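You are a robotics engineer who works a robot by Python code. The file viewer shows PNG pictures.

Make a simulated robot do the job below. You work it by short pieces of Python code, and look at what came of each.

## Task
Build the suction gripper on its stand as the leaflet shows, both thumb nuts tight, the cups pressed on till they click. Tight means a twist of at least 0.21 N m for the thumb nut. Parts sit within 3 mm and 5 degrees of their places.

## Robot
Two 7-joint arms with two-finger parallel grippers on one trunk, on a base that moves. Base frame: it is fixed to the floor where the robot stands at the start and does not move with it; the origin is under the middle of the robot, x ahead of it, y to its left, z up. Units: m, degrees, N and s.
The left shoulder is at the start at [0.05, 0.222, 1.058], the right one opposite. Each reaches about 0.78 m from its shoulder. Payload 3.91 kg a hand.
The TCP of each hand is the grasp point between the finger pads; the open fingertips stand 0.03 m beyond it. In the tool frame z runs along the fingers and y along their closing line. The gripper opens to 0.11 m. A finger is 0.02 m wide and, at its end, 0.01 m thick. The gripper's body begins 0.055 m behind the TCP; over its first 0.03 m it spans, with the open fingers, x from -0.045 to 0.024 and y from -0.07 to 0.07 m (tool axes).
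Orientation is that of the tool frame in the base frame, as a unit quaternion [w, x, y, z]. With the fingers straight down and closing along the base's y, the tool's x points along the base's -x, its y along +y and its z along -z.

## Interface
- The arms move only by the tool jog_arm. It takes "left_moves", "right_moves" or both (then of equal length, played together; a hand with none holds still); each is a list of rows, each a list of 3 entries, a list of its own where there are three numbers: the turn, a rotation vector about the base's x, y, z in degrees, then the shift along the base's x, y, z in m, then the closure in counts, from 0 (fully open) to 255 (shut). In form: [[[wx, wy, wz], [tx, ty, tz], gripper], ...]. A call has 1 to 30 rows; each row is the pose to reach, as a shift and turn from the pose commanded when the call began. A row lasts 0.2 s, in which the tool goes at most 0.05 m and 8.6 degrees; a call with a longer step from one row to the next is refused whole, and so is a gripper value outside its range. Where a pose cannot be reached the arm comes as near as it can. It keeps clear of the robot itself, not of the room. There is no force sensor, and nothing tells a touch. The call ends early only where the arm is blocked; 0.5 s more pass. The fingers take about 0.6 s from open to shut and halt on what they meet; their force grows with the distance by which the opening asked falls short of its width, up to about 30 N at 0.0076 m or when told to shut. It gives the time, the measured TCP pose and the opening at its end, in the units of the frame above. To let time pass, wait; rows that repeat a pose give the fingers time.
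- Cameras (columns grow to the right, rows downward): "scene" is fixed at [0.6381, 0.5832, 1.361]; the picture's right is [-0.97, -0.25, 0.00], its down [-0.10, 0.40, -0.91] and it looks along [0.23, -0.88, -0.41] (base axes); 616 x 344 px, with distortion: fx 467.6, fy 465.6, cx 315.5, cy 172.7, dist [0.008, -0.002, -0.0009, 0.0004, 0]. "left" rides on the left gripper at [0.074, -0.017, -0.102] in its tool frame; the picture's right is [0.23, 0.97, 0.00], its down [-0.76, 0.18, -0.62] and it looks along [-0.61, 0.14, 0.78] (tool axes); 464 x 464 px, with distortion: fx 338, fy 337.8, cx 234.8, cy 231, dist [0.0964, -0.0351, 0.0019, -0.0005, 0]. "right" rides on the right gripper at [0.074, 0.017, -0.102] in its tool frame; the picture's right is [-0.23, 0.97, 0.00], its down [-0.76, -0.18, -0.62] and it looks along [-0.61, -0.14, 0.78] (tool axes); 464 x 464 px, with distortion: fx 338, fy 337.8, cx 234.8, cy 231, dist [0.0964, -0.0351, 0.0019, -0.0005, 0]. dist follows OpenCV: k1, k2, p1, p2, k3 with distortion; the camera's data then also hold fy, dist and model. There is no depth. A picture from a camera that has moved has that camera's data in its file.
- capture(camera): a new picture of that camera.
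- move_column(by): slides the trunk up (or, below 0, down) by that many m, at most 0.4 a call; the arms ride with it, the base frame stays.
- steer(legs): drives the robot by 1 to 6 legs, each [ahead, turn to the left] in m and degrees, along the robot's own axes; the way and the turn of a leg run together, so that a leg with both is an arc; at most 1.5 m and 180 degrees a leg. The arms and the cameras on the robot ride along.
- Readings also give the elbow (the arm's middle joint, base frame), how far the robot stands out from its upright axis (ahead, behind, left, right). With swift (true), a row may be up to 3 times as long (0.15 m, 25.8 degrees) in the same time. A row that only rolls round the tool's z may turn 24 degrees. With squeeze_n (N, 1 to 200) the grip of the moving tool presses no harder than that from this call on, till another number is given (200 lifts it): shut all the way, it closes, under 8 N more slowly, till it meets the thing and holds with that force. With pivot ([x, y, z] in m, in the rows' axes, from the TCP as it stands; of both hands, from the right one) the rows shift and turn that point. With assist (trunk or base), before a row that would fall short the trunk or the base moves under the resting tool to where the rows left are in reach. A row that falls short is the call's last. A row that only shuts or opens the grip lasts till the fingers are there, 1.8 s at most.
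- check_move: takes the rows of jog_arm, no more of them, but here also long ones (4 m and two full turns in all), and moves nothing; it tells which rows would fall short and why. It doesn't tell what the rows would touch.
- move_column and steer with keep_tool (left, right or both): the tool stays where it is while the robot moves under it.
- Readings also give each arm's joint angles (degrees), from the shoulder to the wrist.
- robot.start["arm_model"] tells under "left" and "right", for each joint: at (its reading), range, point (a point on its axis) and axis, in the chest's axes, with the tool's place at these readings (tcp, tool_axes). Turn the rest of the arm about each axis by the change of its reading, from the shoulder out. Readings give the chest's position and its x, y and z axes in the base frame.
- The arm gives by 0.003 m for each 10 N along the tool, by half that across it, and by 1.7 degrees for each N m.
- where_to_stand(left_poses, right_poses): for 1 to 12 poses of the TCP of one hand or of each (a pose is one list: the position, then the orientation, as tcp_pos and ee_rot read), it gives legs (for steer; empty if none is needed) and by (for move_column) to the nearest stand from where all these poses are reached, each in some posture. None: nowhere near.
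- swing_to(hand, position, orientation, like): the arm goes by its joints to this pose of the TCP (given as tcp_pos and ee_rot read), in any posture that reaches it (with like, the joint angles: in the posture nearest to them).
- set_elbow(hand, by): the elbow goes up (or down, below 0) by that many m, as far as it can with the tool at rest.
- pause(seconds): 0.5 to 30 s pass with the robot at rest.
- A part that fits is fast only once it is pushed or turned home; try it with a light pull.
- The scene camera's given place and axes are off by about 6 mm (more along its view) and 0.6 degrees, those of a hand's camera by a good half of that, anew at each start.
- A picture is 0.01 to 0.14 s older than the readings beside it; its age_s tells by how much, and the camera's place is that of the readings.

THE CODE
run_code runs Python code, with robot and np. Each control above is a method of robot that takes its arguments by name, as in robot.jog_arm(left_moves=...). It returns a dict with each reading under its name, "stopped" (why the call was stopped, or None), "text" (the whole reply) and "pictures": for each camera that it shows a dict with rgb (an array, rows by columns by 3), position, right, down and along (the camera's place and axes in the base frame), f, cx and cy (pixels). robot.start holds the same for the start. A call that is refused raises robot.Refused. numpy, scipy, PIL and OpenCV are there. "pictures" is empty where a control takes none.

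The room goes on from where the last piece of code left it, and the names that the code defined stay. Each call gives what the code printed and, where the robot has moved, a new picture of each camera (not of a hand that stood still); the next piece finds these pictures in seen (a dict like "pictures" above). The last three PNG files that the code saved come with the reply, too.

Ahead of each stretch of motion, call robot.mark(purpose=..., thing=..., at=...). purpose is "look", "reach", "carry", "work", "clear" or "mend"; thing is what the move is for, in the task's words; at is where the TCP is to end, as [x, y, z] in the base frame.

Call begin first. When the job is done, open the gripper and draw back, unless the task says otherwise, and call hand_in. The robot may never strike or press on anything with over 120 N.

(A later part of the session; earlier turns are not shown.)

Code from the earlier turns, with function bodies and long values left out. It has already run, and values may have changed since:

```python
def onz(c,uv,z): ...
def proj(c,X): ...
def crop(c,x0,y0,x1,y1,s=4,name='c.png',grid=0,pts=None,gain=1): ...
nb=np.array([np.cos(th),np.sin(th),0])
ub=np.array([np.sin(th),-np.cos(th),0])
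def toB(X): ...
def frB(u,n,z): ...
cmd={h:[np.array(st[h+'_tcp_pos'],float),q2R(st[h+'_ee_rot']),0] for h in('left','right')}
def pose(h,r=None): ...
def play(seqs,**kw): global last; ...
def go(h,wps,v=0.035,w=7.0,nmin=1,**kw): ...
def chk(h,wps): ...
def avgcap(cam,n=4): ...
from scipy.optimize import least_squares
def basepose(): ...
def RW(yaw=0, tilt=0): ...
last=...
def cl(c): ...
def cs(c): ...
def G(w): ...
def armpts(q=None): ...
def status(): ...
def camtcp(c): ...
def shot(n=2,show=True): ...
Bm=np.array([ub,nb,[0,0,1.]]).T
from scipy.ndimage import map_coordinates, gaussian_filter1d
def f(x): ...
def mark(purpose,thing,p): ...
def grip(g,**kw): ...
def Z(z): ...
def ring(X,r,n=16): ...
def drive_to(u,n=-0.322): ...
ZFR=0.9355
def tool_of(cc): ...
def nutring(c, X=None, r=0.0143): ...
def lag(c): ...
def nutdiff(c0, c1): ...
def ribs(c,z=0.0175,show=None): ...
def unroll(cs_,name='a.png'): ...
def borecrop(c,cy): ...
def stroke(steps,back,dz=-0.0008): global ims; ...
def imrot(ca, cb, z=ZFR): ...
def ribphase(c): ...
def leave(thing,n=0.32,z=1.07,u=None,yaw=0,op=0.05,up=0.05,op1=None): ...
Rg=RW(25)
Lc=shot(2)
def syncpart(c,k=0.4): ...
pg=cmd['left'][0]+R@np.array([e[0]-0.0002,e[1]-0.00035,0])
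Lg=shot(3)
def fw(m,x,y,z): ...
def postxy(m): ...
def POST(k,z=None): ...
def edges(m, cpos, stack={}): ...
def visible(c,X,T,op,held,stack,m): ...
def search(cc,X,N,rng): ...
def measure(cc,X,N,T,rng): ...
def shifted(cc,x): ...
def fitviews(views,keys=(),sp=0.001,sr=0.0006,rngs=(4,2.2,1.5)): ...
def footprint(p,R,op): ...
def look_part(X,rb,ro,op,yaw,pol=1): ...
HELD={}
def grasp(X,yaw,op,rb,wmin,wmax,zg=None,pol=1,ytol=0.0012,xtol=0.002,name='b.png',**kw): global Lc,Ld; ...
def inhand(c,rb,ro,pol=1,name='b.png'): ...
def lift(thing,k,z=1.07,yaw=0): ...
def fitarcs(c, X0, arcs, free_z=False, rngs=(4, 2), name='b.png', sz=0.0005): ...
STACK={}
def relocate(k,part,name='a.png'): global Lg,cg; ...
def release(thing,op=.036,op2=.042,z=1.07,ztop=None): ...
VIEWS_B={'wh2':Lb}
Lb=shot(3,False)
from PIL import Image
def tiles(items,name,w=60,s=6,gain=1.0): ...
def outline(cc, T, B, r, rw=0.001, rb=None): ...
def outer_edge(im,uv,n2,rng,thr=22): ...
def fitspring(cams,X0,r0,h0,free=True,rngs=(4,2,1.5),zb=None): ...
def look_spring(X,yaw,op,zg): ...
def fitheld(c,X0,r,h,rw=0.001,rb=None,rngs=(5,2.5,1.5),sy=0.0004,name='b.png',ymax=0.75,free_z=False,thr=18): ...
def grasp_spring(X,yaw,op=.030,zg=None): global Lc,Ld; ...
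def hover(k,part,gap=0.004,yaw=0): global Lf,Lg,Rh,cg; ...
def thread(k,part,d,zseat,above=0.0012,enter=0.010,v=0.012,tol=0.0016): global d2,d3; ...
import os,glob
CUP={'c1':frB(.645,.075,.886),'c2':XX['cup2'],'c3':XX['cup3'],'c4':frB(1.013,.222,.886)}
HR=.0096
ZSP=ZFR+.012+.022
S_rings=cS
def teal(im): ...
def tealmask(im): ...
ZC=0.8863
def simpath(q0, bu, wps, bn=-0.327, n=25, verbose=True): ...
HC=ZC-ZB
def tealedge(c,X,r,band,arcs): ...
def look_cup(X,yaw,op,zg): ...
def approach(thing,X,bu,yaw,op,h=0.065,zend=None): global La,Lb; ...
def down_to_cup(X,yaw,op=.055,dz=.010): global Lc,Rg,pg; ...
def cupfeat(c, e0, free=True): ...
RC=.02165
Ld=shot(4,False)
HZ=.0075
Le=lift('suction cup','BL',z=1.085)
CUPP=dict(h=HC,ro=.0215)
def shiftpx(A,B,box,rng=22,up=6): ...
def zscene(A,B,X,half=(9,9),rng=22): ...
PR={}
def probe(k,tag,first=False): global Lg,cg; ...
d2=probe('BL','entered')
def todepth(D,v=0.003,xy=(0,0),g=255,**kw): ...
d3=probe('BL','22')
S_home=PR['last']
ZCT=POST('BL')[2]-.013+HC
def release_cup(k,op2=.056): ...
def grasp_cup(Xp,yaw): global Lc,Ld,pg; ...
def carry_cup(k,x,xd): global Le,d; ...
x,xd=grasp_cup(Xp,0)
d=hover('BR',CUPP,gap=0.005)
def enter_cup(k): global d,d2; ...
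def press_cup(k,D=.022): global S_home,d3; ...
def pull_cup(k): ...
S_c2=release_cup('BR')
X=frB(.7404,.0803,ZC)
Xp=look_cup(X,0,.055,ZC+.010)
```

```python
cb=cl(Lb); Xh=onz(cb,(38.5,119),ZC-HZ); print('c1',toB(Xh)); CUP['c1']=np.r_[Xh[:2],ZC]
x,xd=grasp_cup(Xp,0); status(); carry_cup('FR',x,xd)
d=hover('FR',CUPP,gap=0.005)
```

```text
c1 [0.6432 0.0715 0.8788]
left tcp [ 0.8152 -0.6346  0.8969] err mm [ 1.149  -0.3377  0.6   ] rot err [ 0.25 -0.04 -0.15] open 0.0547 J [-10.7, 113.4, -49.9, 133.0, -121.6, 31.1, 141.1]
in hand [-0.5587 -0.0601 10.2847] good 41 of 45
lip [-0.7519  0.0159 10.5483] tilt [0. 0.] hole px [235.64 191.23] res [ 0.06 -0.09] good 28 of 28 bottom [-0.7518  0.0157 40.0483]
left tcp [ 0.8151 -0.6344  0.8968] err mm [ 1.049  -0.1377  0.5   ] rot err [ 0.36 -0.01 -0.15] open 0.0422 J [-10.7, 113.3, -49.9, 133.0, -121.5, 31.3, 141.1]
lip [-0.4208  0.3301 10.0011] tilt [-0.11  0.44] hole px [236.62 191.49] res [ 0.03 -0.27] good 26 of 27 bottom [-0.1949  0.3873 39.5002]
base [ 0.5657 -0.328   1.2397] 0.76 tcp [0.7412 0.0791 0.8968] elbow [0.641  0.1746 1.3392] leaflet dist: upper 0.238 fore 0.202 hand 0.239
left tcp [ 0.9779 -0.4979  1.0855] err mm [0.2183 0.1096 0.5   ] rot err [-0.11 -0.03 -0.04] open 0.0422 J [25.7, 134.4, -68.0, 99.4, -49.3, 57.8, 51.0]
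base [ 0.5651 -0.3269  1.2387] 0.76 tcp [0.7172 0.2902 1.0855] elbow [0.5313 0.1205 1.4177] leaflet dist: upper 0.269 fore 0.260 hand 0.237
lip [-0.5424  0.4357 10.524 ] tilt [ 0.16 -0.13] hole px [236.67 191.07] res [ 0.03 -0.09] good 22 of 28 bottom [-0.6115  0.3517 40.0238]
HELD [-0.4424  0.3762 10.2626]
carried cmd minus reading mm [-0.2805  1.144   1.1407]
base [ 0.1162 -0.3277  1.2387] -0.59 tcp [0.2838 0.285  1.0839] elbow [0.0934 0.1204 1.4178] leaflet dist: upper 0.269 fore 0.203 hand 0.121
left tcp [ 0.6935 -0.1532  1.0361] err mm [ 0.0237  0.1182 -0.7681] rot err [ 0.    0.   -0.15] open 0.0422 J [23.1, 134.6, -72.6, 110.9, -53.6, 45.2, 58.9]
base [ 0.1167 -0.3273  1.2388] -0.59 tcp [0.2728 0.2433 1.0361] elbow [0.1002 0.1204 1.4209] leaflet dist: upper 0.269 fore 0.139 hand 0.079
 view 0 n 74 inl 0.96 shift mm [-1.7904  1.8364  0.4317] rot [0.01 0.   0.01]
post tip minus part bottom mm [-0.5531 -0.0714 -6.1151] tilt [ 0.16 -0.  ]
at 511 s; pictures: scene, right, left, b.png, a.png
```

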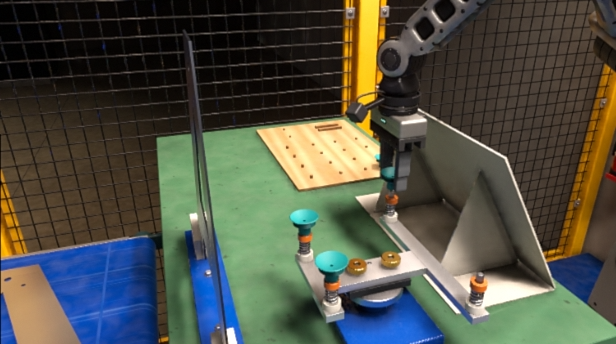

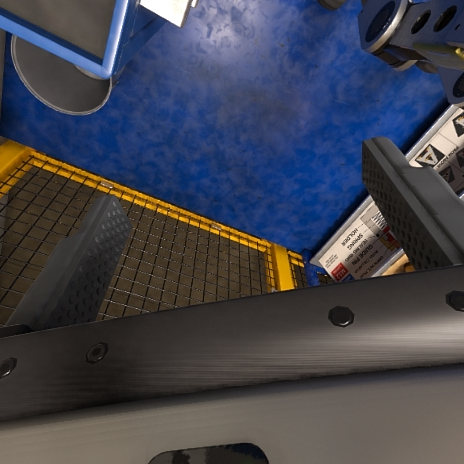

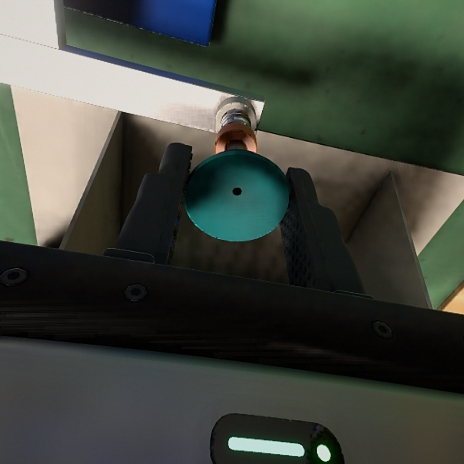

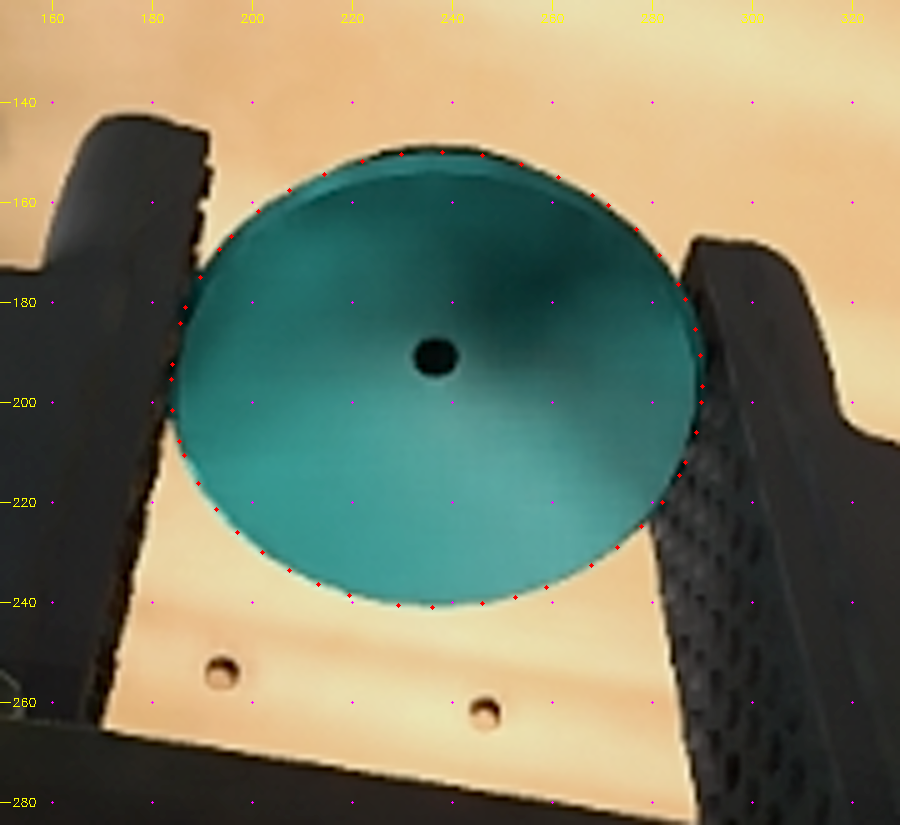

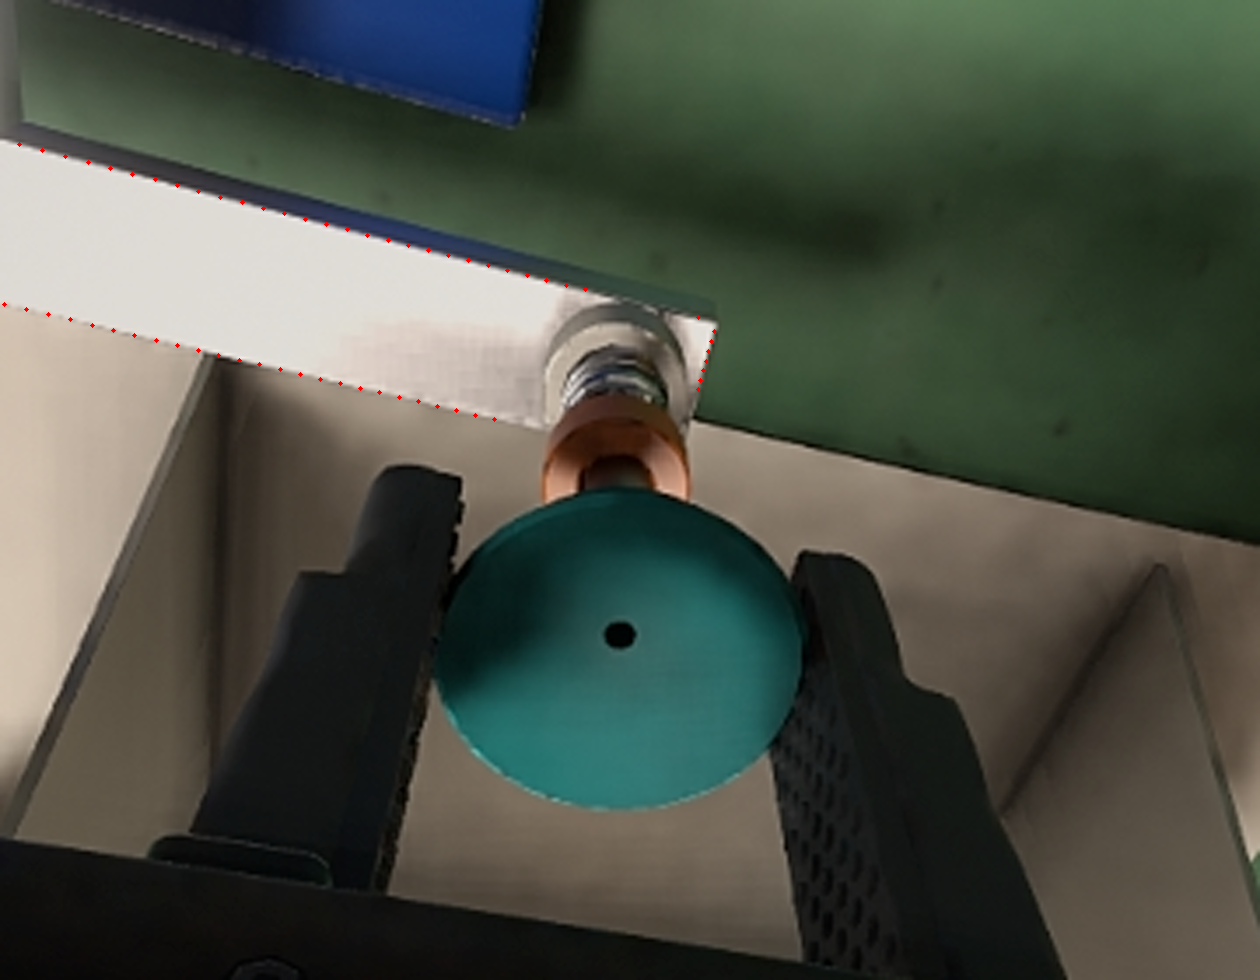

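```python
enter_cup('FR'); press_cup('FR')
```

```text
view 0 n 74 inl 0.92 shift mm [-1.7491  1.8752  0.6659] rot [0.01 0.   0.01]
post tip minus part bottom mm [-0.6457 -0.197  -6.3471] tilt [ 0.16 -0.  ]
lip [-0.1552  0.2964  9.7777] tilt [-0.05  0.04] hole px [236.66 191.07] res [ 0. -0.] good 22 of 28 bottom [-0.1363  0.3221 39.2777]
hover: cmd depth -6.12 | hand cam -6.35 | scene body -6.12 (1.00) finger -6.11 (1.00) | reading -6.12 | hole shift px [-0.01  0.  ]
left tcp [ 0.6923 -0.1531  1.0263] err mm [-0.8114 -0.2037  2.5471] rot err [ 0.    0.   -0.04] open 0.0422 J [22.4, 133.4, -73.4, 110.9, -54.4, 43.3, 59.5]
 view 0 n 69 inl 0.96 shift mm [-0.6272  0.9197  0.5907] rot [0.01 0.   0.01]
post tip minus part bottom mm [-0.3598  0.1726  4.4516] tilt [0.2  0.18]
lip [-0.0976  0.2954  9.6443] tilt [0.11 0.13] hole px [236.63 191.11] res [ 0.03 -0.01] good 24 of 28 bottom [-0.0321  0.2387 39.1442]
entered: cmd depth 7.00 | hand cam 4.45 | scene body 4.44 (0.99) finger 4.57 (0.99) | reading 3.68 | hole shift px [-0.05  0.04]
lip [-0.0976  0.2954  9.6443] tilt [0.11 0.13] hole px [236.63 191.11] res [ 0.03 -0.01] good 24 of 28 bottom [-0.0321  0.2387 39.1442]
left tcp [ 0.692  -0.1537  1.019 ] err mm [-1.0841 -1.0013 10.2471] rot err [ 0.2  -0.66 -0.04] open 0.0422 J [21.6, 132.2, -73.9, 110.7, -55.1, 41.6, 60.2]
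 view 0 n 67 inl 0.96 shift mm [-1.093   2.1656  0.9044] rot [0.01 0.   0.01]
post tip minus part bottom mm [-0.7296 -0.0858 12.334 ] tilt [0.23 0.42]
lip [-0.0194  0.278   8.8881] tilt [0.93 0.07] hole px [236.4  191.86] res [0.01 0.01] good 27 of 28 bottom [ 0.0191 -0.2001 38.3842]
pressed: cmd depth 22.00 | hand cam 12.33 | scene body 12.18 (0.99) finger 12.23 (0.98) | reading 10.98 | hole shift px [-0.28  0.79]
stand shift px (array([-0.016 ,  0.0127]), 0.9953441023826599) (array([-0.0026, -0.0045]), 0.9980016946792603)
at 521 s; pictures: scene, left, c.png, b.png
```

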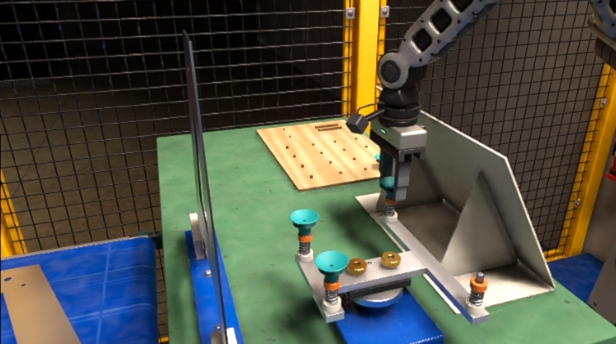

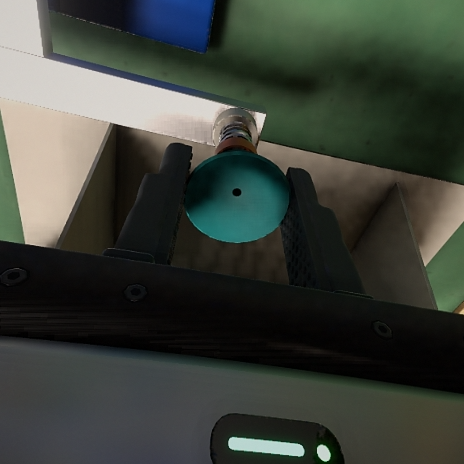

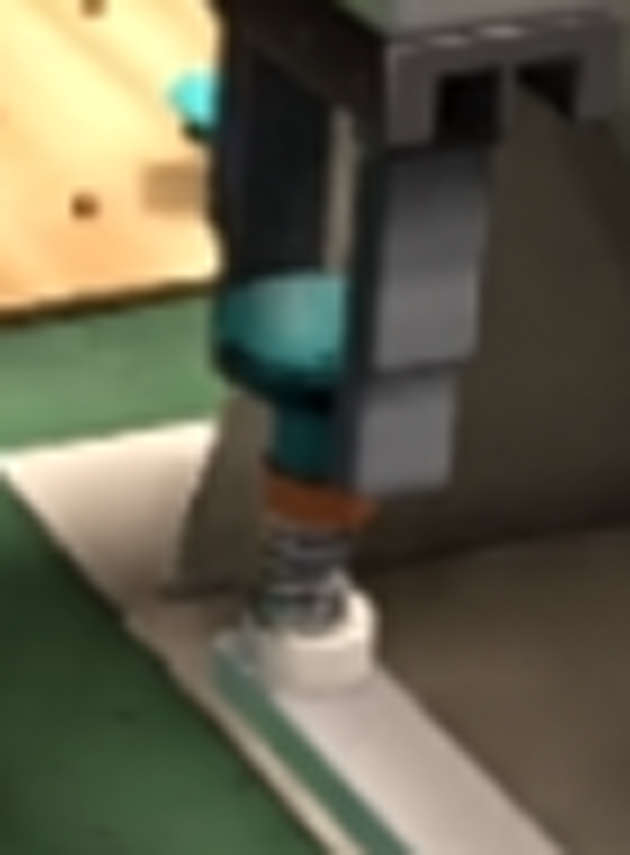

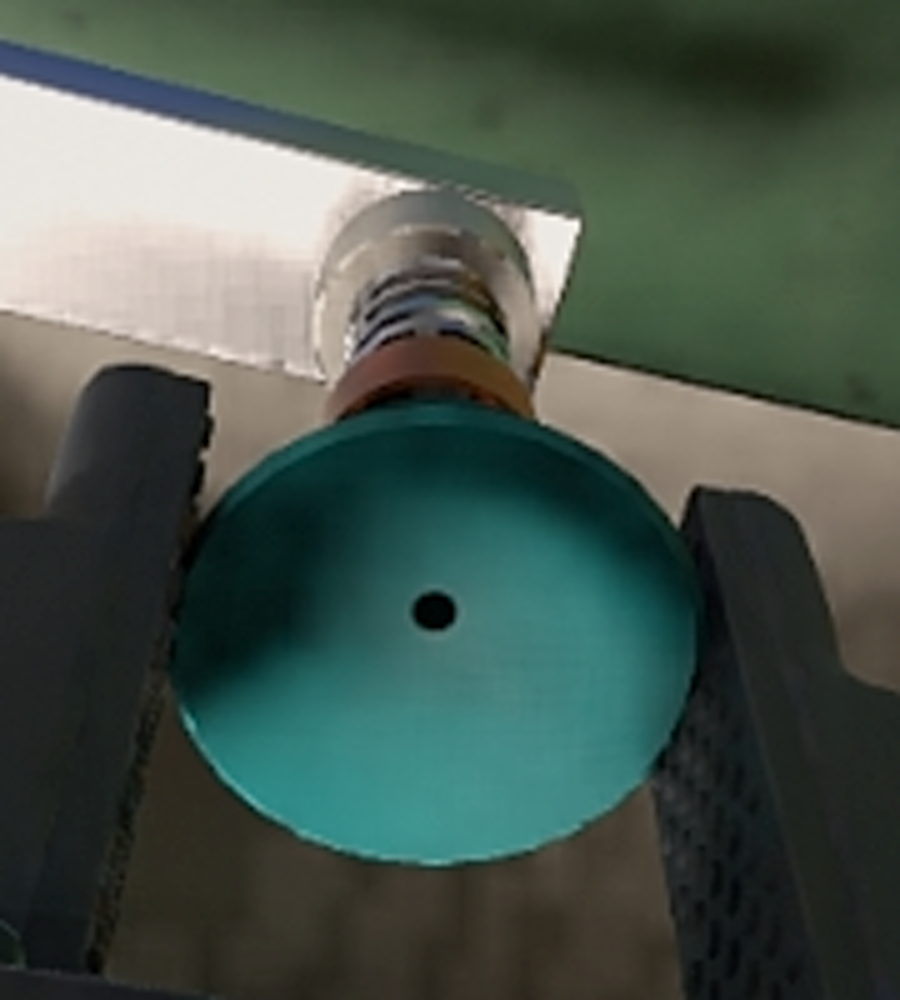

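```python
def pull_cup(k):
    d_home=0.5*(d3[2]+PR['depth'])
    todepth(d_home-.0025,v=0.004); d4=probe(k,'pull'); dz,sc=zscene(S_home,PR['last'],POST(k)+Z(.014)+nb*.015,(5,9),rng=8)
    lagz=(cmd['left'][0][2]-pose('left')[0][2])*1e3; print('cup moved mm %.2f (%.2f), hand lags %.1f'%(dz*1e3,sc,lagz))
    assert abs(dz)<.0005 and d4[2]>d3[2]-.001,'did not hold'
pull_cup('FR')
```

```text
left tcp [ 0.6923 -0.1537  1.0191] err mm [-0.7841 -1.0013 -1.8821] rot err [ 0.    0.   -0.26] open 0.0422 J [21.9, 132.6, -73.8, 110.9, -54.6, 42.3, 59.7]
 view 0 n 63 inl 0.9 shift mm [-0.0314  1.4055  1.6744] rot [0.01 0.   0.01]
post tip minus part bottom mm [-0.679   0.1695 12.0451] tilt [-0.02 -0.12]
lip [-0.1654  0.3274  9.166 ] tilt [ 0.93 -0.22] hole px [236.42 191.87] res [0.   0.03] good 25 of 27 bottom [-0.2767 -0.1537 38.6619]
pull: cmd depth 9.77 | hand cam 12.05 | scene body 11.57 (0.99) finger 11.51 (0.98) | reading 10.88 | hole shift px [-0.26  0.8 ]
cup moved mm 0.37 (0.99), hand lags 1.9
at 529 s; pictures: scene, c.png, b.png
```

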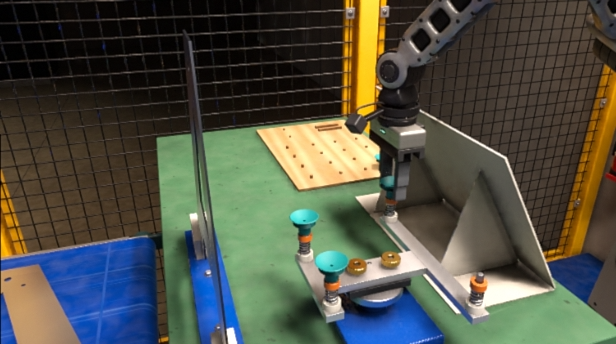

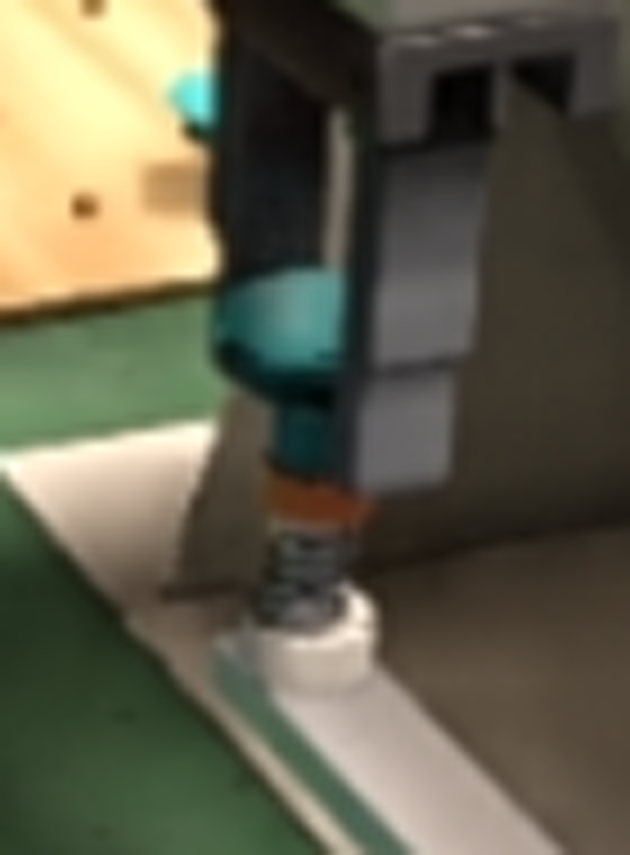

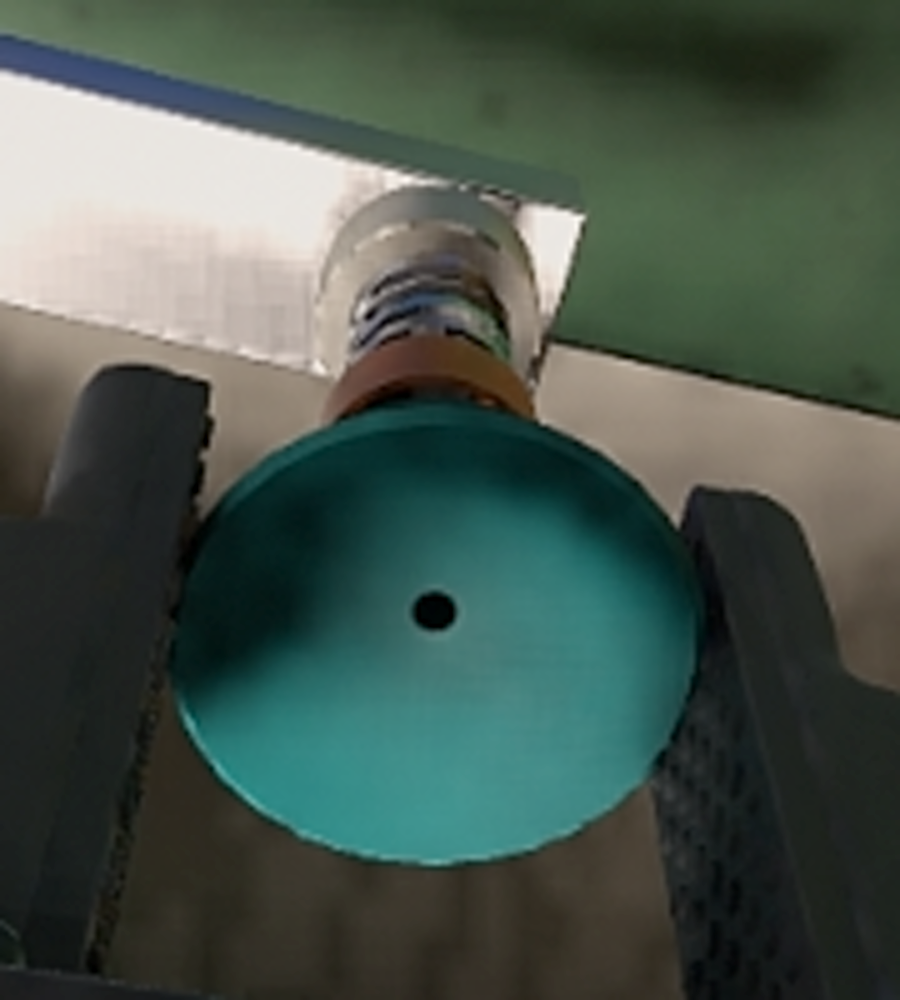

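```python
S_pull=PR['last']; mark('clear','suction cup',np.r_[cmd['left'][0][:2],1.085]); z_=pose('left')[0][2]
grip(G(.056)); S_=avgcap('scene',6); L_=shot(3,False)
print('hand rose',zscene(S_pull,S_,PR['p']-ub*.058+Z(.075-.018),(12,9),rng=8),(pose('left')[0][2]-z_)*1e3,'cup',zscene(S_pull,S_,POST('FR')+Z(.014)+nb*.015,(4,8),rng=8),'sleeve',zscene(S_home,S_pull,POST('FR')-Z(.05),(8,7),rng=6))
q=proj(cs(S_),POST('FR'))[0]; crop(S_,int(q[0])-35,int(q[1])-45,int(q[0])+35,int(q[1])+50,9,'c.png',pts=proj(cs(S_),ring(np.r_[POST('FR')[:2],ZCT],RC,12))); crop(L_,150,70,330,270,5,'b.png',gain=1.3)
```

```text
left tcp [ 0.692  -0.1539  1.0212] err mm [-1.0841 -1.2013  0.2179] rot err [ 0.    0.   -0.15] open 0.0559 J [21.9, 132.7, -73.7, 110.9, -54.5, 42.5, 59.6]
hand rose (0.001818469481133551, 0.99) 2.100000000000213 cup (0.000906563139945199, 0.92) sleeve (0.00015505588459876576, 0.98)
at 531 s; pictures: scene, left, c.png, b.png
```

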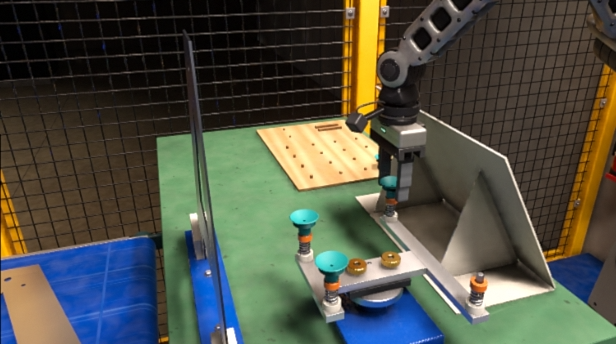

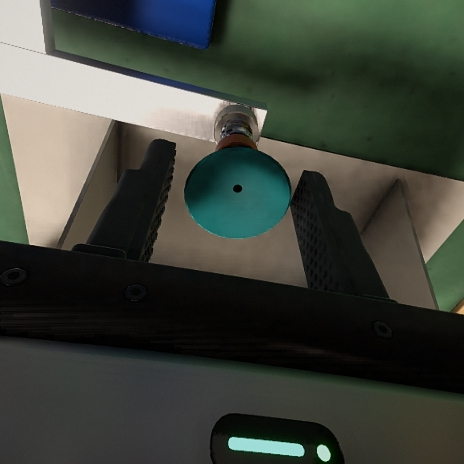

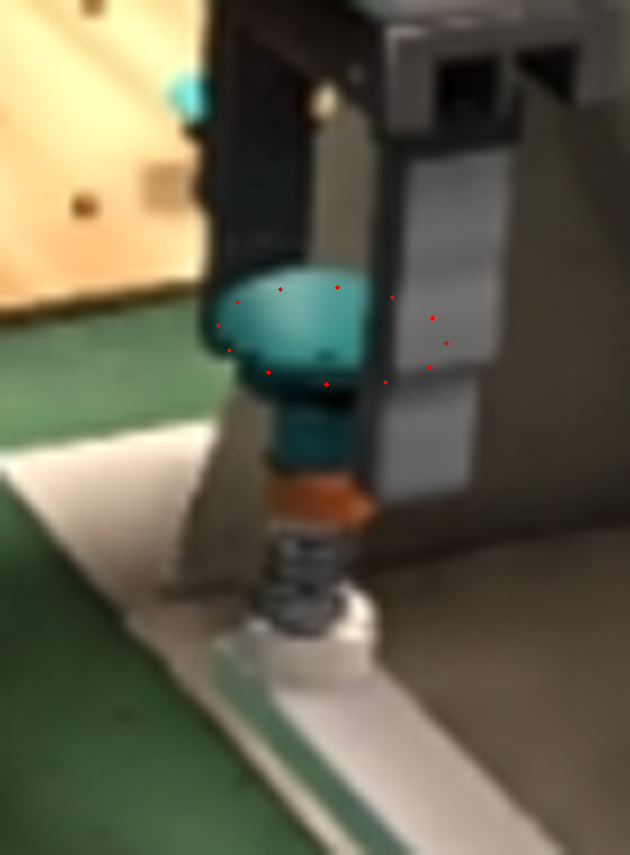

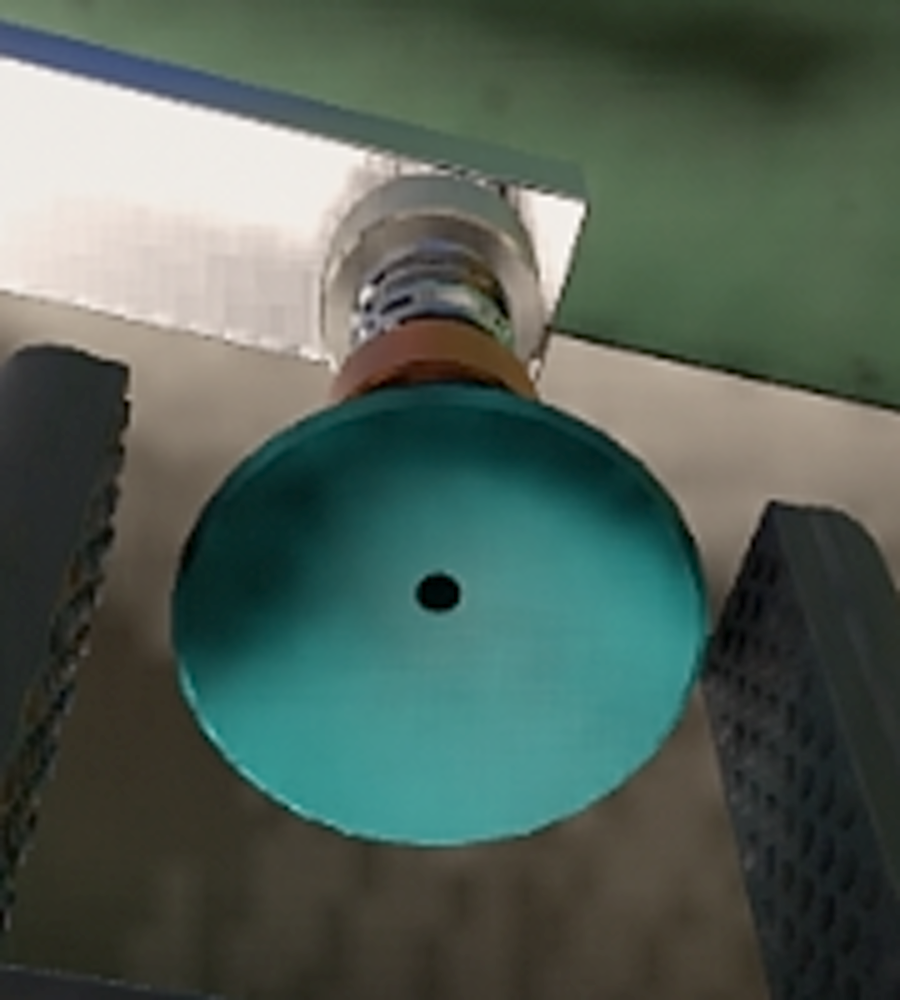

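```python
def stacktile(S,k,withcup):
    c=cs(S); P=POST(k); q=proj(c,P)[0]
    pts=[ring(np.r_[P[:2],ZFR+.012],.0123,12),ring(np.r_[P[:2],ZSP],.0107,12),ring(np.r_[P[:2],ZSP+HR],.0107,12)]
    pts.append(ring(np.r_[P[:2],ZCT],RC,16) if withcup else ring(P,.0033,6))
    crop(S,int(q[0])-22,int(q[1])-28,int(q[0])+22,int(q[1])+44,8,'_t.png',pts=proj(c,np.vstack(pts))); return Image.open('_t.png').copy()
ims=[stacktile(S_c2,'FR',False),stacktile(S_,'FR',True),stacktile(S_,'BR',True),stacktile(S_,'BL',True)]
W,H=ims[0].size; out=Image.new('RGB',(4*W,H))
for i,im in enumerate(ims): out.paste(im,(i*W,0))
os.remove('_t.png'); out.save('a.png')
_,o=fitviews([(L_,.056,(.022,.011,.042),STACK)],rngs=(5,2.5,1.5)); cgx=o[0][0]; p,R=tool_of(cgx)
x,_,_=cupfeat(L_,np.array([0,.0005,.0115])); Xl=p+R@x[:3]; print('lip minus post tip mm',Bm.T@(Xl-POST('FR'))*1e3,'expected',(ZCT-POST('FR')[2])*1e3)
```

```text
view 0 n 61 inl 1.0 shift mm [0.0013 0.2719 1.2772] rot [0.   0.01 0.01]
lip [ 0.8296  0.4398 10.5033] tilt [1.06 0.18] hole px [237.17 188.2 ] res [ 0.03 -0.01] good 27 of 27 bottom [ 0.9219 -0.1046 39.9981]
lip minus post tip mm [ 2.6772  0.6979 19.7294] expected 16.499999999999957
at 531 s; pictures: a.png
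```

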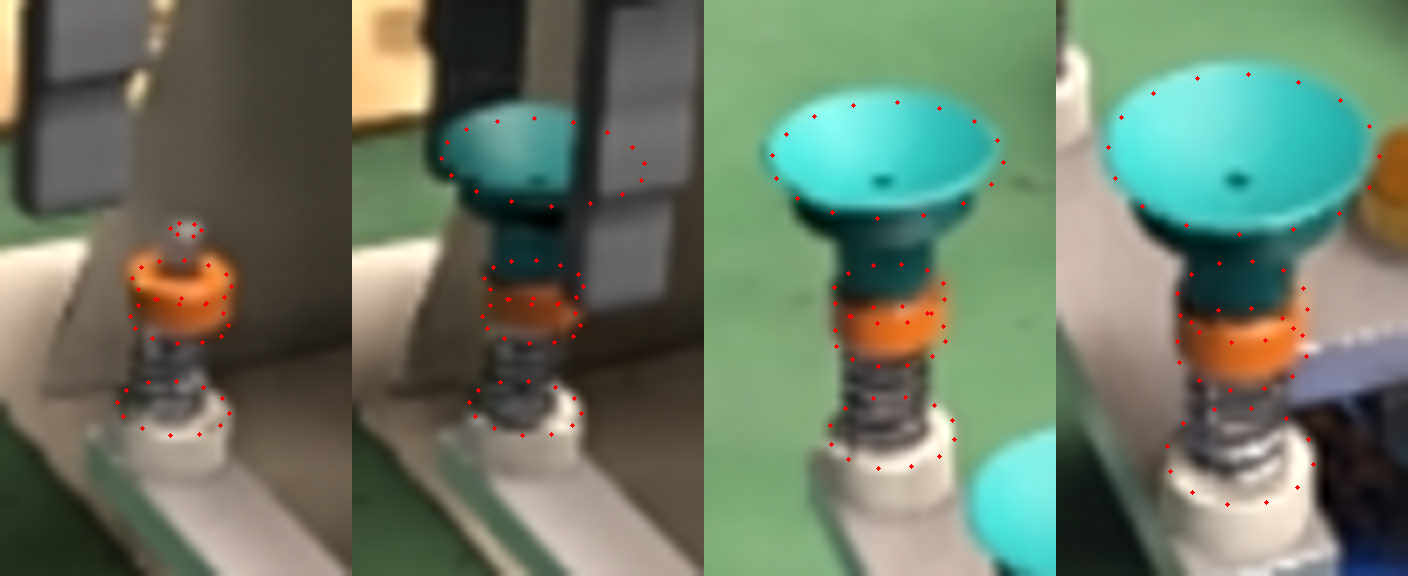

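```python
def arcshift(S,X,r,a0,a1,wv,rng=2.5,dz0=0.0):
    # z offset (mm) of a horizontal arc; angles about the direction towards the scene camera
    c=cs(S); v=c['position']-X; v[2]=0; v/=np.linalg.norm(v); t=np.array([-v[1],v[0],0]); an=np.radians(np.linspace(a0,a1,15))
    P=X+Z(dz0)+r*(np.cos(an)[:,None]*v+np.sin(an)[:,None]*t); zz=np.arange(-rng*1.6,rng*1.6,.05)*1e-3
    uv=proj(c,(P[:,None]+zz[None,:,None]*np.array([0,0,1.])).reshape(-1,3)); im=np.asarray(S['rgb'],float)
    val=np.stack([map_coordinates(im[...,j],[uv[:,1],uv[:,0]],order=3) for j in range(3)],-1).reshape(len(P),-1,3).mean(0)
    g=gaussian_filter1d(val,8,axis=0,order=1); s=np.linalg.norm(g,axis=1) if wv is None else g@np.array(wv,float); s[:12]=s[-12:]=-1e9
    return round((zz[s.argmax()]+dz0)*1e3,2)
def holeshift(S,k):
    c=cs(S); X=np.r_[POST(k)[:2],ZCT-HZ+.002]; q=proj(c,X)[0]; im=np.asarray(S['rgb'],float)[...,1:].mean(2)
    x0,y0=int(round(q[0])),int(round(q[1])); yy,xx=np.mgrid[y0-2:y0+3,x0-3:x0+4]; I=im[yy,xx]
    f=lambda p:(p[0]+p[1]*(xx-x0)+p[2]*(yy-y0)-p[3]*np.exp(-(xx-p[4])**2/(2*p[6]**2)-(yy-p[5])**2/(2*p[7]**2))-I).ravel()
    j=np.unravel_index(I[:-1].argmin(),I[:-1].shape); s=least_squares(f,[I.mean(),0,0,50,xx[j],yy[j],1,.7],loss='soft_l1').x
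    return round((s[5]-q[1])/(proj(c,X+Z(.001))[0][1]-q[1])+2,2)
for k in ['FR','BR','BL','FL']:
    P=POST(k); S0_=S_c2 if k in('FR','FL') else S_rings
    row=dict(tip=arcshift(S0_,P,.0033,150,210,None),ringbot0=arcshift(S0_,np.r_[P[:2],ZSP],.0107,-35,35,[1,0,-1],dz0=.001),ringfar0=arcshift(S0_,np.r_[P[:2],ZSP+HR],.0107,115,140,[-1,0,1],dz0=.001))
    if k!='FL':
        row.update(ringbot=arcshift(S_,np.r_[P[:2],ZSP],.0107,-35,20,[1,0,-1],dz0=.001),rimfar=arcshift(S_,np.r_[P[:2],ZCT],RC,165,215,[1,-.5,-.5],dz0=.002),rimnear=arcshift(S_,np.r_[P[:2],ZCT],RC,-30,15,[0,1,1],dz0=.002),hole=holeshift(S_,k))
    print(k,{a:float(b) for a,b in row.items()})
```

```text
FR {'tip': 0.1, 'ringbot0': 2.85, 'ringfar0': 2.8, 'ringbot': 2.75, 'rimfar': 3.45, 'rimnear': 3.05, 'hole': -2.31}
BR {'tip': -1.45, 'ringbot0': 3.0, 'ringfar0': 2.15, 'ringbot': 2.7, 'rimfar': 2.65, 'rimnear': 1.75, 'hole': 2.31}
BL {'tip': -2.9, 'ringbot0': 2.45, 'ringfar0': 1.5, 'ringbot': 2.4, 'rimfar': 2.2, 'rimnear': 0.25, 'hole': 1.83}
FL {'tip': 0.9, 'ringbot0': 2.35, 'ringfar0': 1.8}
at 531 s; pictures: none, as the robot has not moved
```

```python
S_open=S_; S_home1=S_home
mark('work','suction cup',np.r_[POST('FR')[:2],POST('FR')[2]-.013+.040])
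p=cmd['left'][0]+Z(-.001)+ub*.0003
play({'left':[(p,Rh,G(.056)),(p,Rh,255)]}); HELD['op']=last['left_opening']; print(HELD['op'])
todepth(.0235,v=0.003); S2_=avgcap('scene',6); L2_=shot(3,False)
box=POST('FR')+Z(.016)+nb*.015
print('cup vs first press',zscene(S_home1,S2_,box,(5,9),rng=6),'sleeve',zscene(S_home1,S2_,POST('FR')-Z(.05),(8,7),rng=6),'ring',zscene(S_home1,S2_,POST('FR')-Z(.018)+nb*.004,(5,4),rng=6))
print('stand',shiftpx(S_home1,S2_,(465,306,492,324),rng=4))
x2,_,_=cupfeat(L2_,np.array([0,.0004,.0095]))
q=proj(cs(S2_),POST('FR'))[0]; crop(S2_,int(q[0])-35,int(q[1])-45,int(q[0])+35,int(q[1])+50,9,'c.png'); crop(L2_,150,70,330,270,5,'b.png',gain=1.3)
```

```text
left tcp [ 0.694  -0.1535  1.0197] err mm [ 0.7503 -0.5511 -0.2821] rot err [ 0.    0.   -0.15] open 0.0418 J [21.9, 132.6, -73.7, 110.9, -54.5, 42.4, 59.6]
0.0418
left tcp [ 0.6924 -0.1534  1.0171] err mm [-0.8497 -0.4511  9.8471] rot err [ 0.24 -0.41  0.11] open 0.0419 J [21.3, 132.1, -73.9, 110.7, -55.0, 41.3, 60.2]
cup vs first press (-0.00018569441504124364, 0.99) sleeve (-0.00016056263986888119, 0.99) ring (-2.070515619481526e-05, 0.98)
stand (array([0.002, 0.008]), 0.9987515807151794)
lip [0.7252 0.288  7.1531] tilt [ 1.05 -0.38] hole px [236.79 192.72] res [-0.02  0.04] good 26 of 27 bottom [ 0.5282 -0.2546 36.6475]
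at 537 s; pictures: scene, left, c.png, b.png
```

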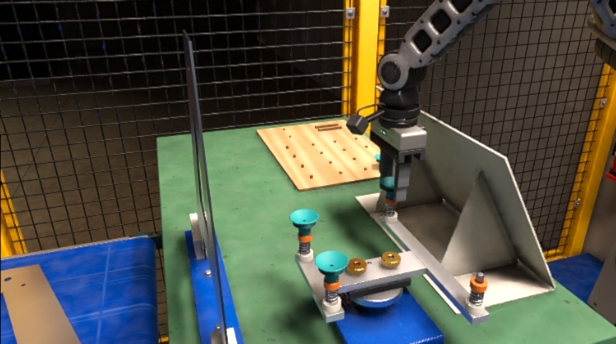

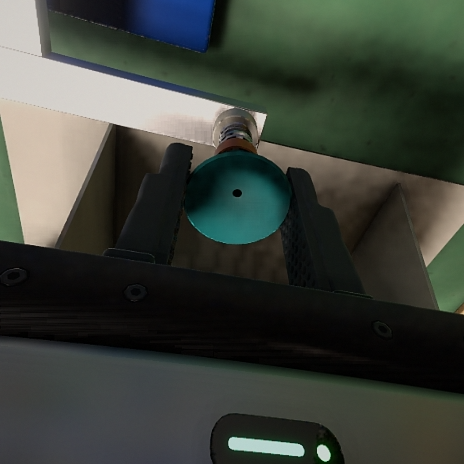

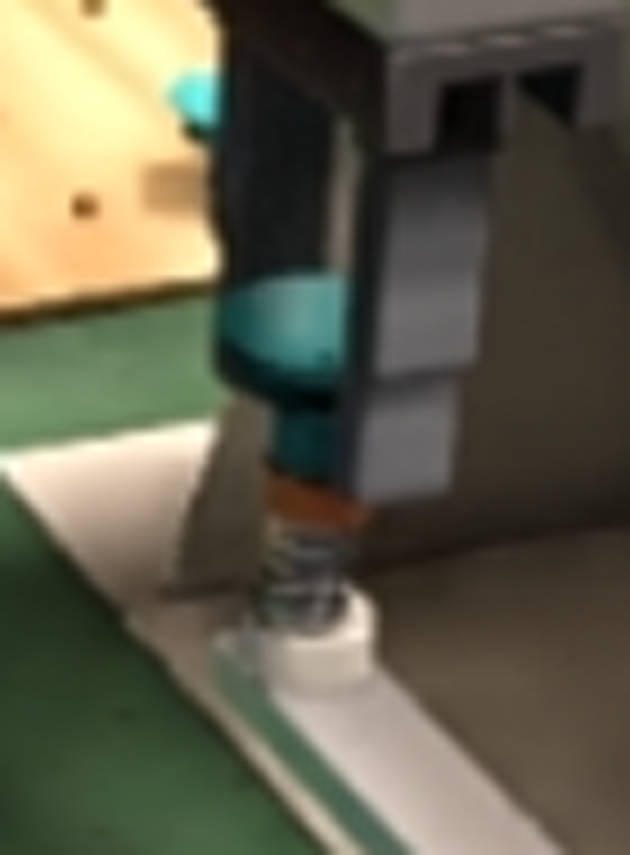

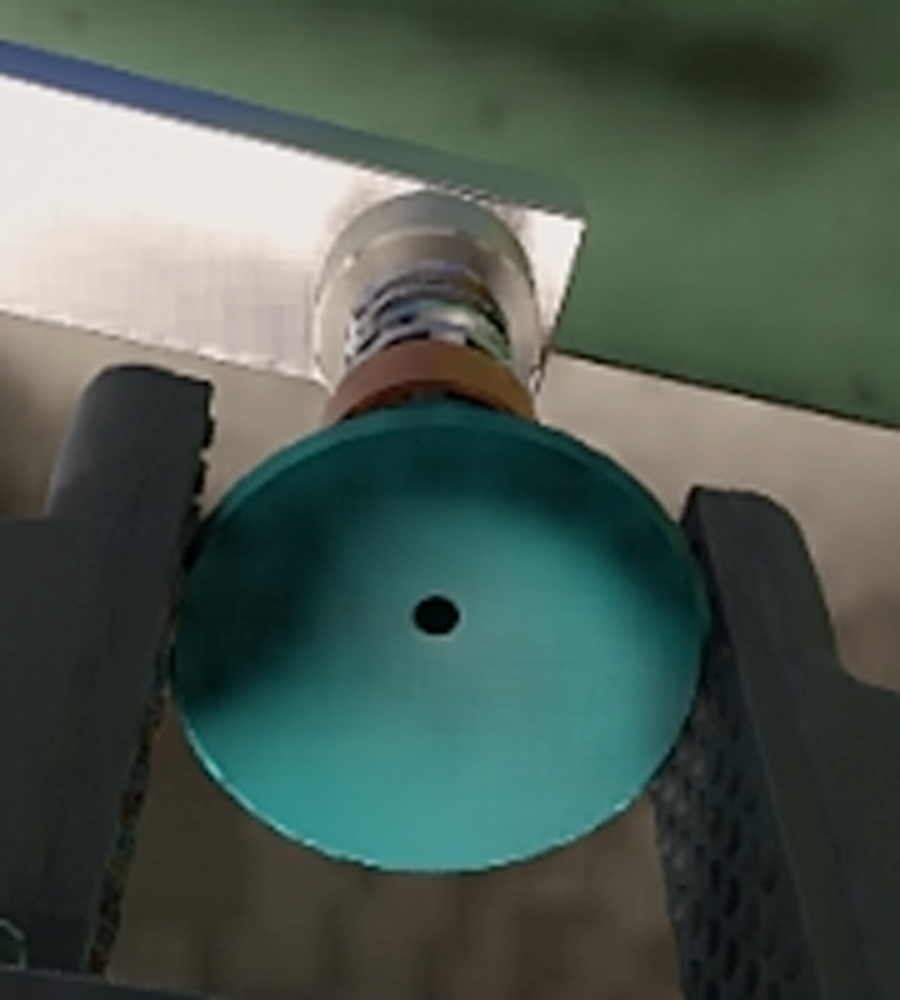

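```python
todepth(.0110,v=0.004); S3_=avgcap('scene',4); print('cup moved',zscene(S2_,S3_,box,(5,9),rng=6),'lag',(cmd['left'][0][2]-pose('left')[0][2])*1e3)
assert zscene(S2_,S3_,box,(5,9),rng=6)[0]<.0007
S_c3=release_cup('FR')
X=CUP['c1']; mark('reach','suction cup',np.r_[X[:2],ZC+.010]); drive_to(0.48)
S_f=avgcap('scene',8)
for k in ['FR','BR','BL']:
    P=POST(k); print(k,dict(ringbot=arcshift(S_f,np.r_[P[:2],ZSP],.0107,-35,35,[1,0,-1],dz0=.002),ringtop=arcshift(S_f,np.r_[P[:2],ZSP+HR],.0095,-25,25,[-1,0,0],dz0=.002),rimfar=arcshift(S_f,np.r_[P[:2],ZCT],RC,155,205,[1,-.5,-.5],dz0=.002),rimnear=arcshift(S_f,np.r_[P[:2],ZCT],RC,-25,25,[0,1,1],dz0=.001)))
ims=[stacktile(S_f,k,True) for k in('FR','BR','BL')]; W,H=ims[0].size; out=Image.new('RGB',(3*W,H))
for i,im in enumerate(ims): out.paste(im,(i*W,0))
os.remove('_t.png'); out.save('a.png')
simpath(last['left_joint angles'],basepose()[0][0],[(X+Z(.052),RW(0)),(X+Z(.01),RW(0))]); chk('left',[(X+Z(.052),RW(0),G(.056)),(X+Z(.01),RW(0),G(.056))])
```

```text
left tcp [ 0.6927 -0.1532  1.0169] err mm [-0.5497 -0.2511 -2.8529] rot err [-0.03  0.11 -0.15] open 0.0418 J [21.6, 132.4, -73.8, 110.9, -54.5, 42.1, 59.6]
cup moved (0.0002859620383596314, 0.99) lag 2.8529402225860867
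left tcp [ 0.6944 -0.1534  1.0201] err mm [ 1.1503 -0.4511  0.3471] rot err [-0.11 -0.03 -0.15] open 0.056 J [21.8, 132.6, -73.7, 110.7, -54.3, 42.3, 59.4]
left tcp [ 0.7534 -0.1055  1.0857] err mm [-0.347  -0.1727  0.7   ] rot err [-0.14  0.08 -0.15] open 0.056 J [27.6, 131.7, -71.2, 91.1, -48.1, 60.8, 45.5]
carried cmd minus reading mm [ 0.8861  0.139  -1.3218]
base [ 0.4846 -0.3277  1.2377] 0.58 tcp [0.6209 0.3221 1.0851] elbow [0.4512 0.1287 1.4043] leaflet dist: upper 0.256 fore 0.232 hand 0.192
FR {'ringbot': np.float64(2.7), 'ringtop': np.float64(3.65), 'rimfar': np.float64(3.55), 'rimnear': np.float64(1.8)}
BR {'ringbot': np.float64(2.7), 'ringtop': np.float64(3.2), 'rimfar': np.float64(2.45), 'rimnear': np.float64(1.8)}
BL {'ringbot': np.float64(2.45), 'ringtop': np.float64(2.65), 'rimfar': np.float64(2.2), 'rimnear': np.float64(0.55)}
  q [   2.  123.  -61.  141. -117.   29.  137.] elbow [0.54  0.155 1.385] leaflet 0.134 err 0.0000
  q [   2.  112.  -64.  136. -127.   33.  142.] elbow [0.541 0.177 1.335] leaflet 0.119 err 0.0000
every row is in reach
at 548 s; pictures: scene, right, left, c.png, a.png
```

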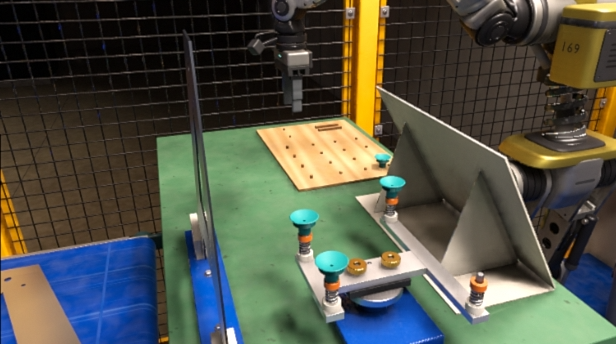

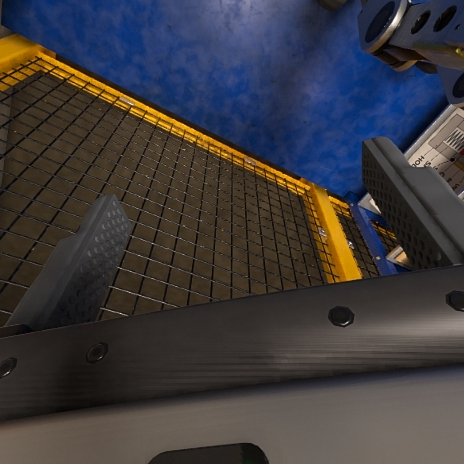

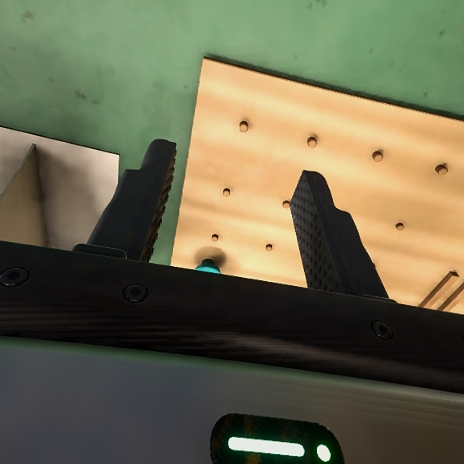

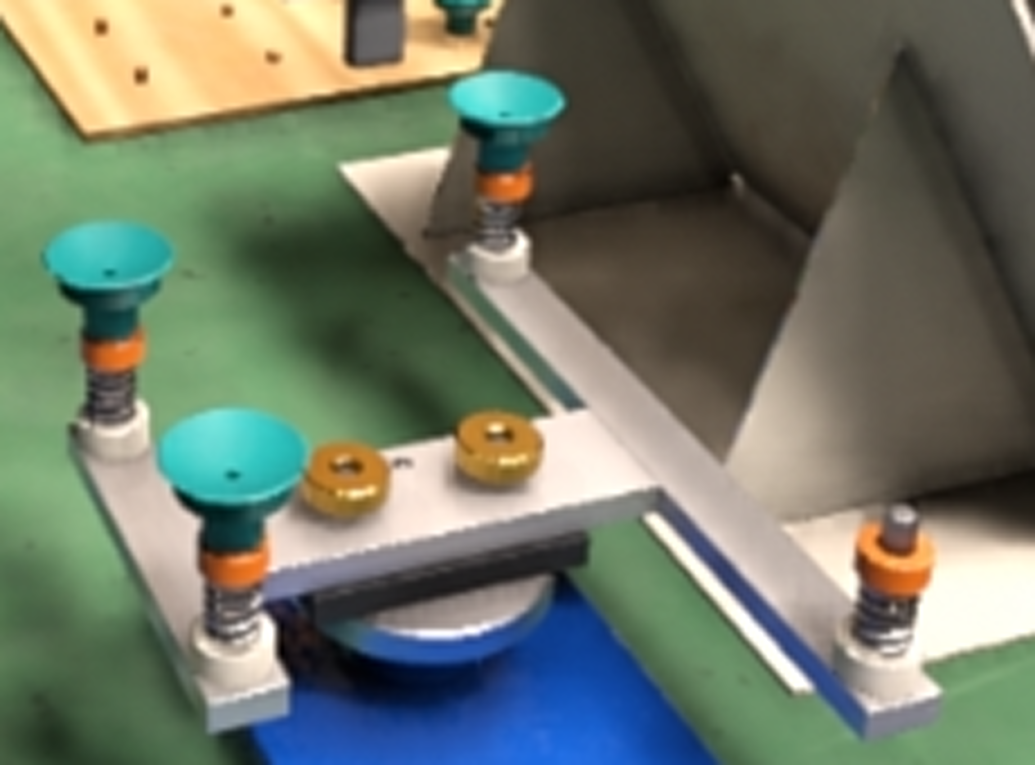

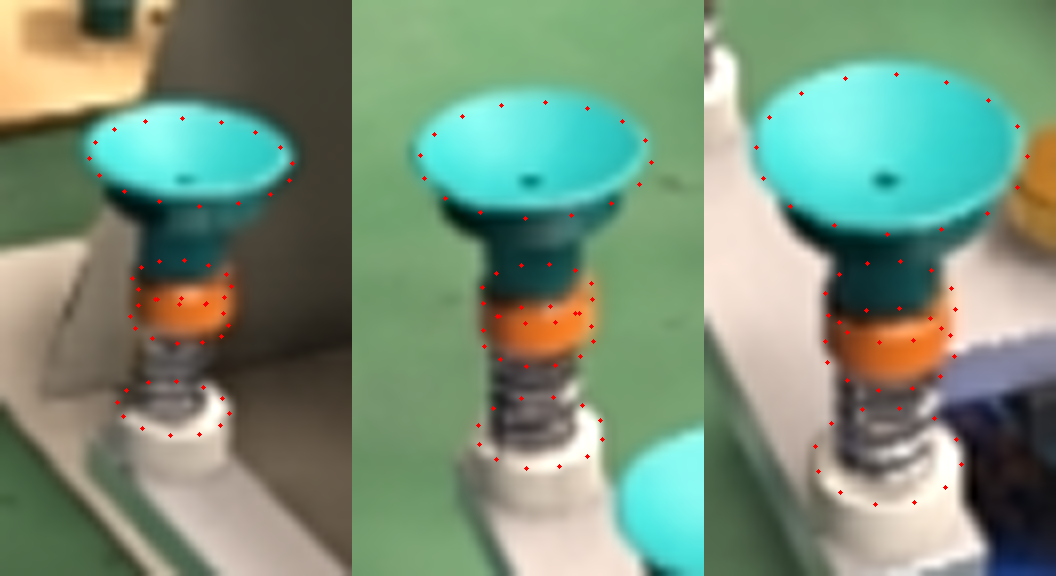

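```python
approach('suction cup',X,0.48,0,.056,h=0.052,zend=ZC+.010); Xp=look_cup(X,0,.055,ZC+.010); VIEWS_B['cup1']=Lb
simpath(last['left_joint angles'],basepose()[0][0],[(X+Z(.01),RW(0))]); chk('left',[(np.r_[Xp[:2],ZC+.010],RW(0),G(.055))]); print([toB(p).round(3) for p in armpts()])
```

```text
left tcp [ 0.753  -0.5567  0.94  ] err mm [-1.6     0.2211  1.7   ] rot err [0.19 0.18 0.11] open 0.056 J [-3.3, 124.1, -56.7, 140.5, -115.9, 27.1, 137.8]
base [ 0.4823 -0.3283  1.2395] 0.58 tcp [0.6421 0.0702 0.94  ] elbow [0.5473 0.1504 1.3917] leaflet dist: upper 0.246 fore 0.146 hand 0.152
rim [0.6442 0.0723 0.8863] 43.63 1.0 hole [0.6441 0.0729 0.8806] 3.82 1.0
  q [  -3.  113.  -60.  136. -127.   32.  144.] elbow [0.548 0.176 1.338] leaflet 0.122 err 0.0000
every row is in reach
[array([ 0.531, -0.17 ,  1.24 ]), array([ 0.53 , -0.106,  1.24 ]), array([ 0.532, -0.032,  1.29 ]), array([0.547, 0.15 , 1.392]), array([0.583, 0.137, 1.306]), array([0.642, 0.071, 1.131]), array([0.642, 0.071, 1.076])]
at 551 s; pictures: scene, left, a.png
```

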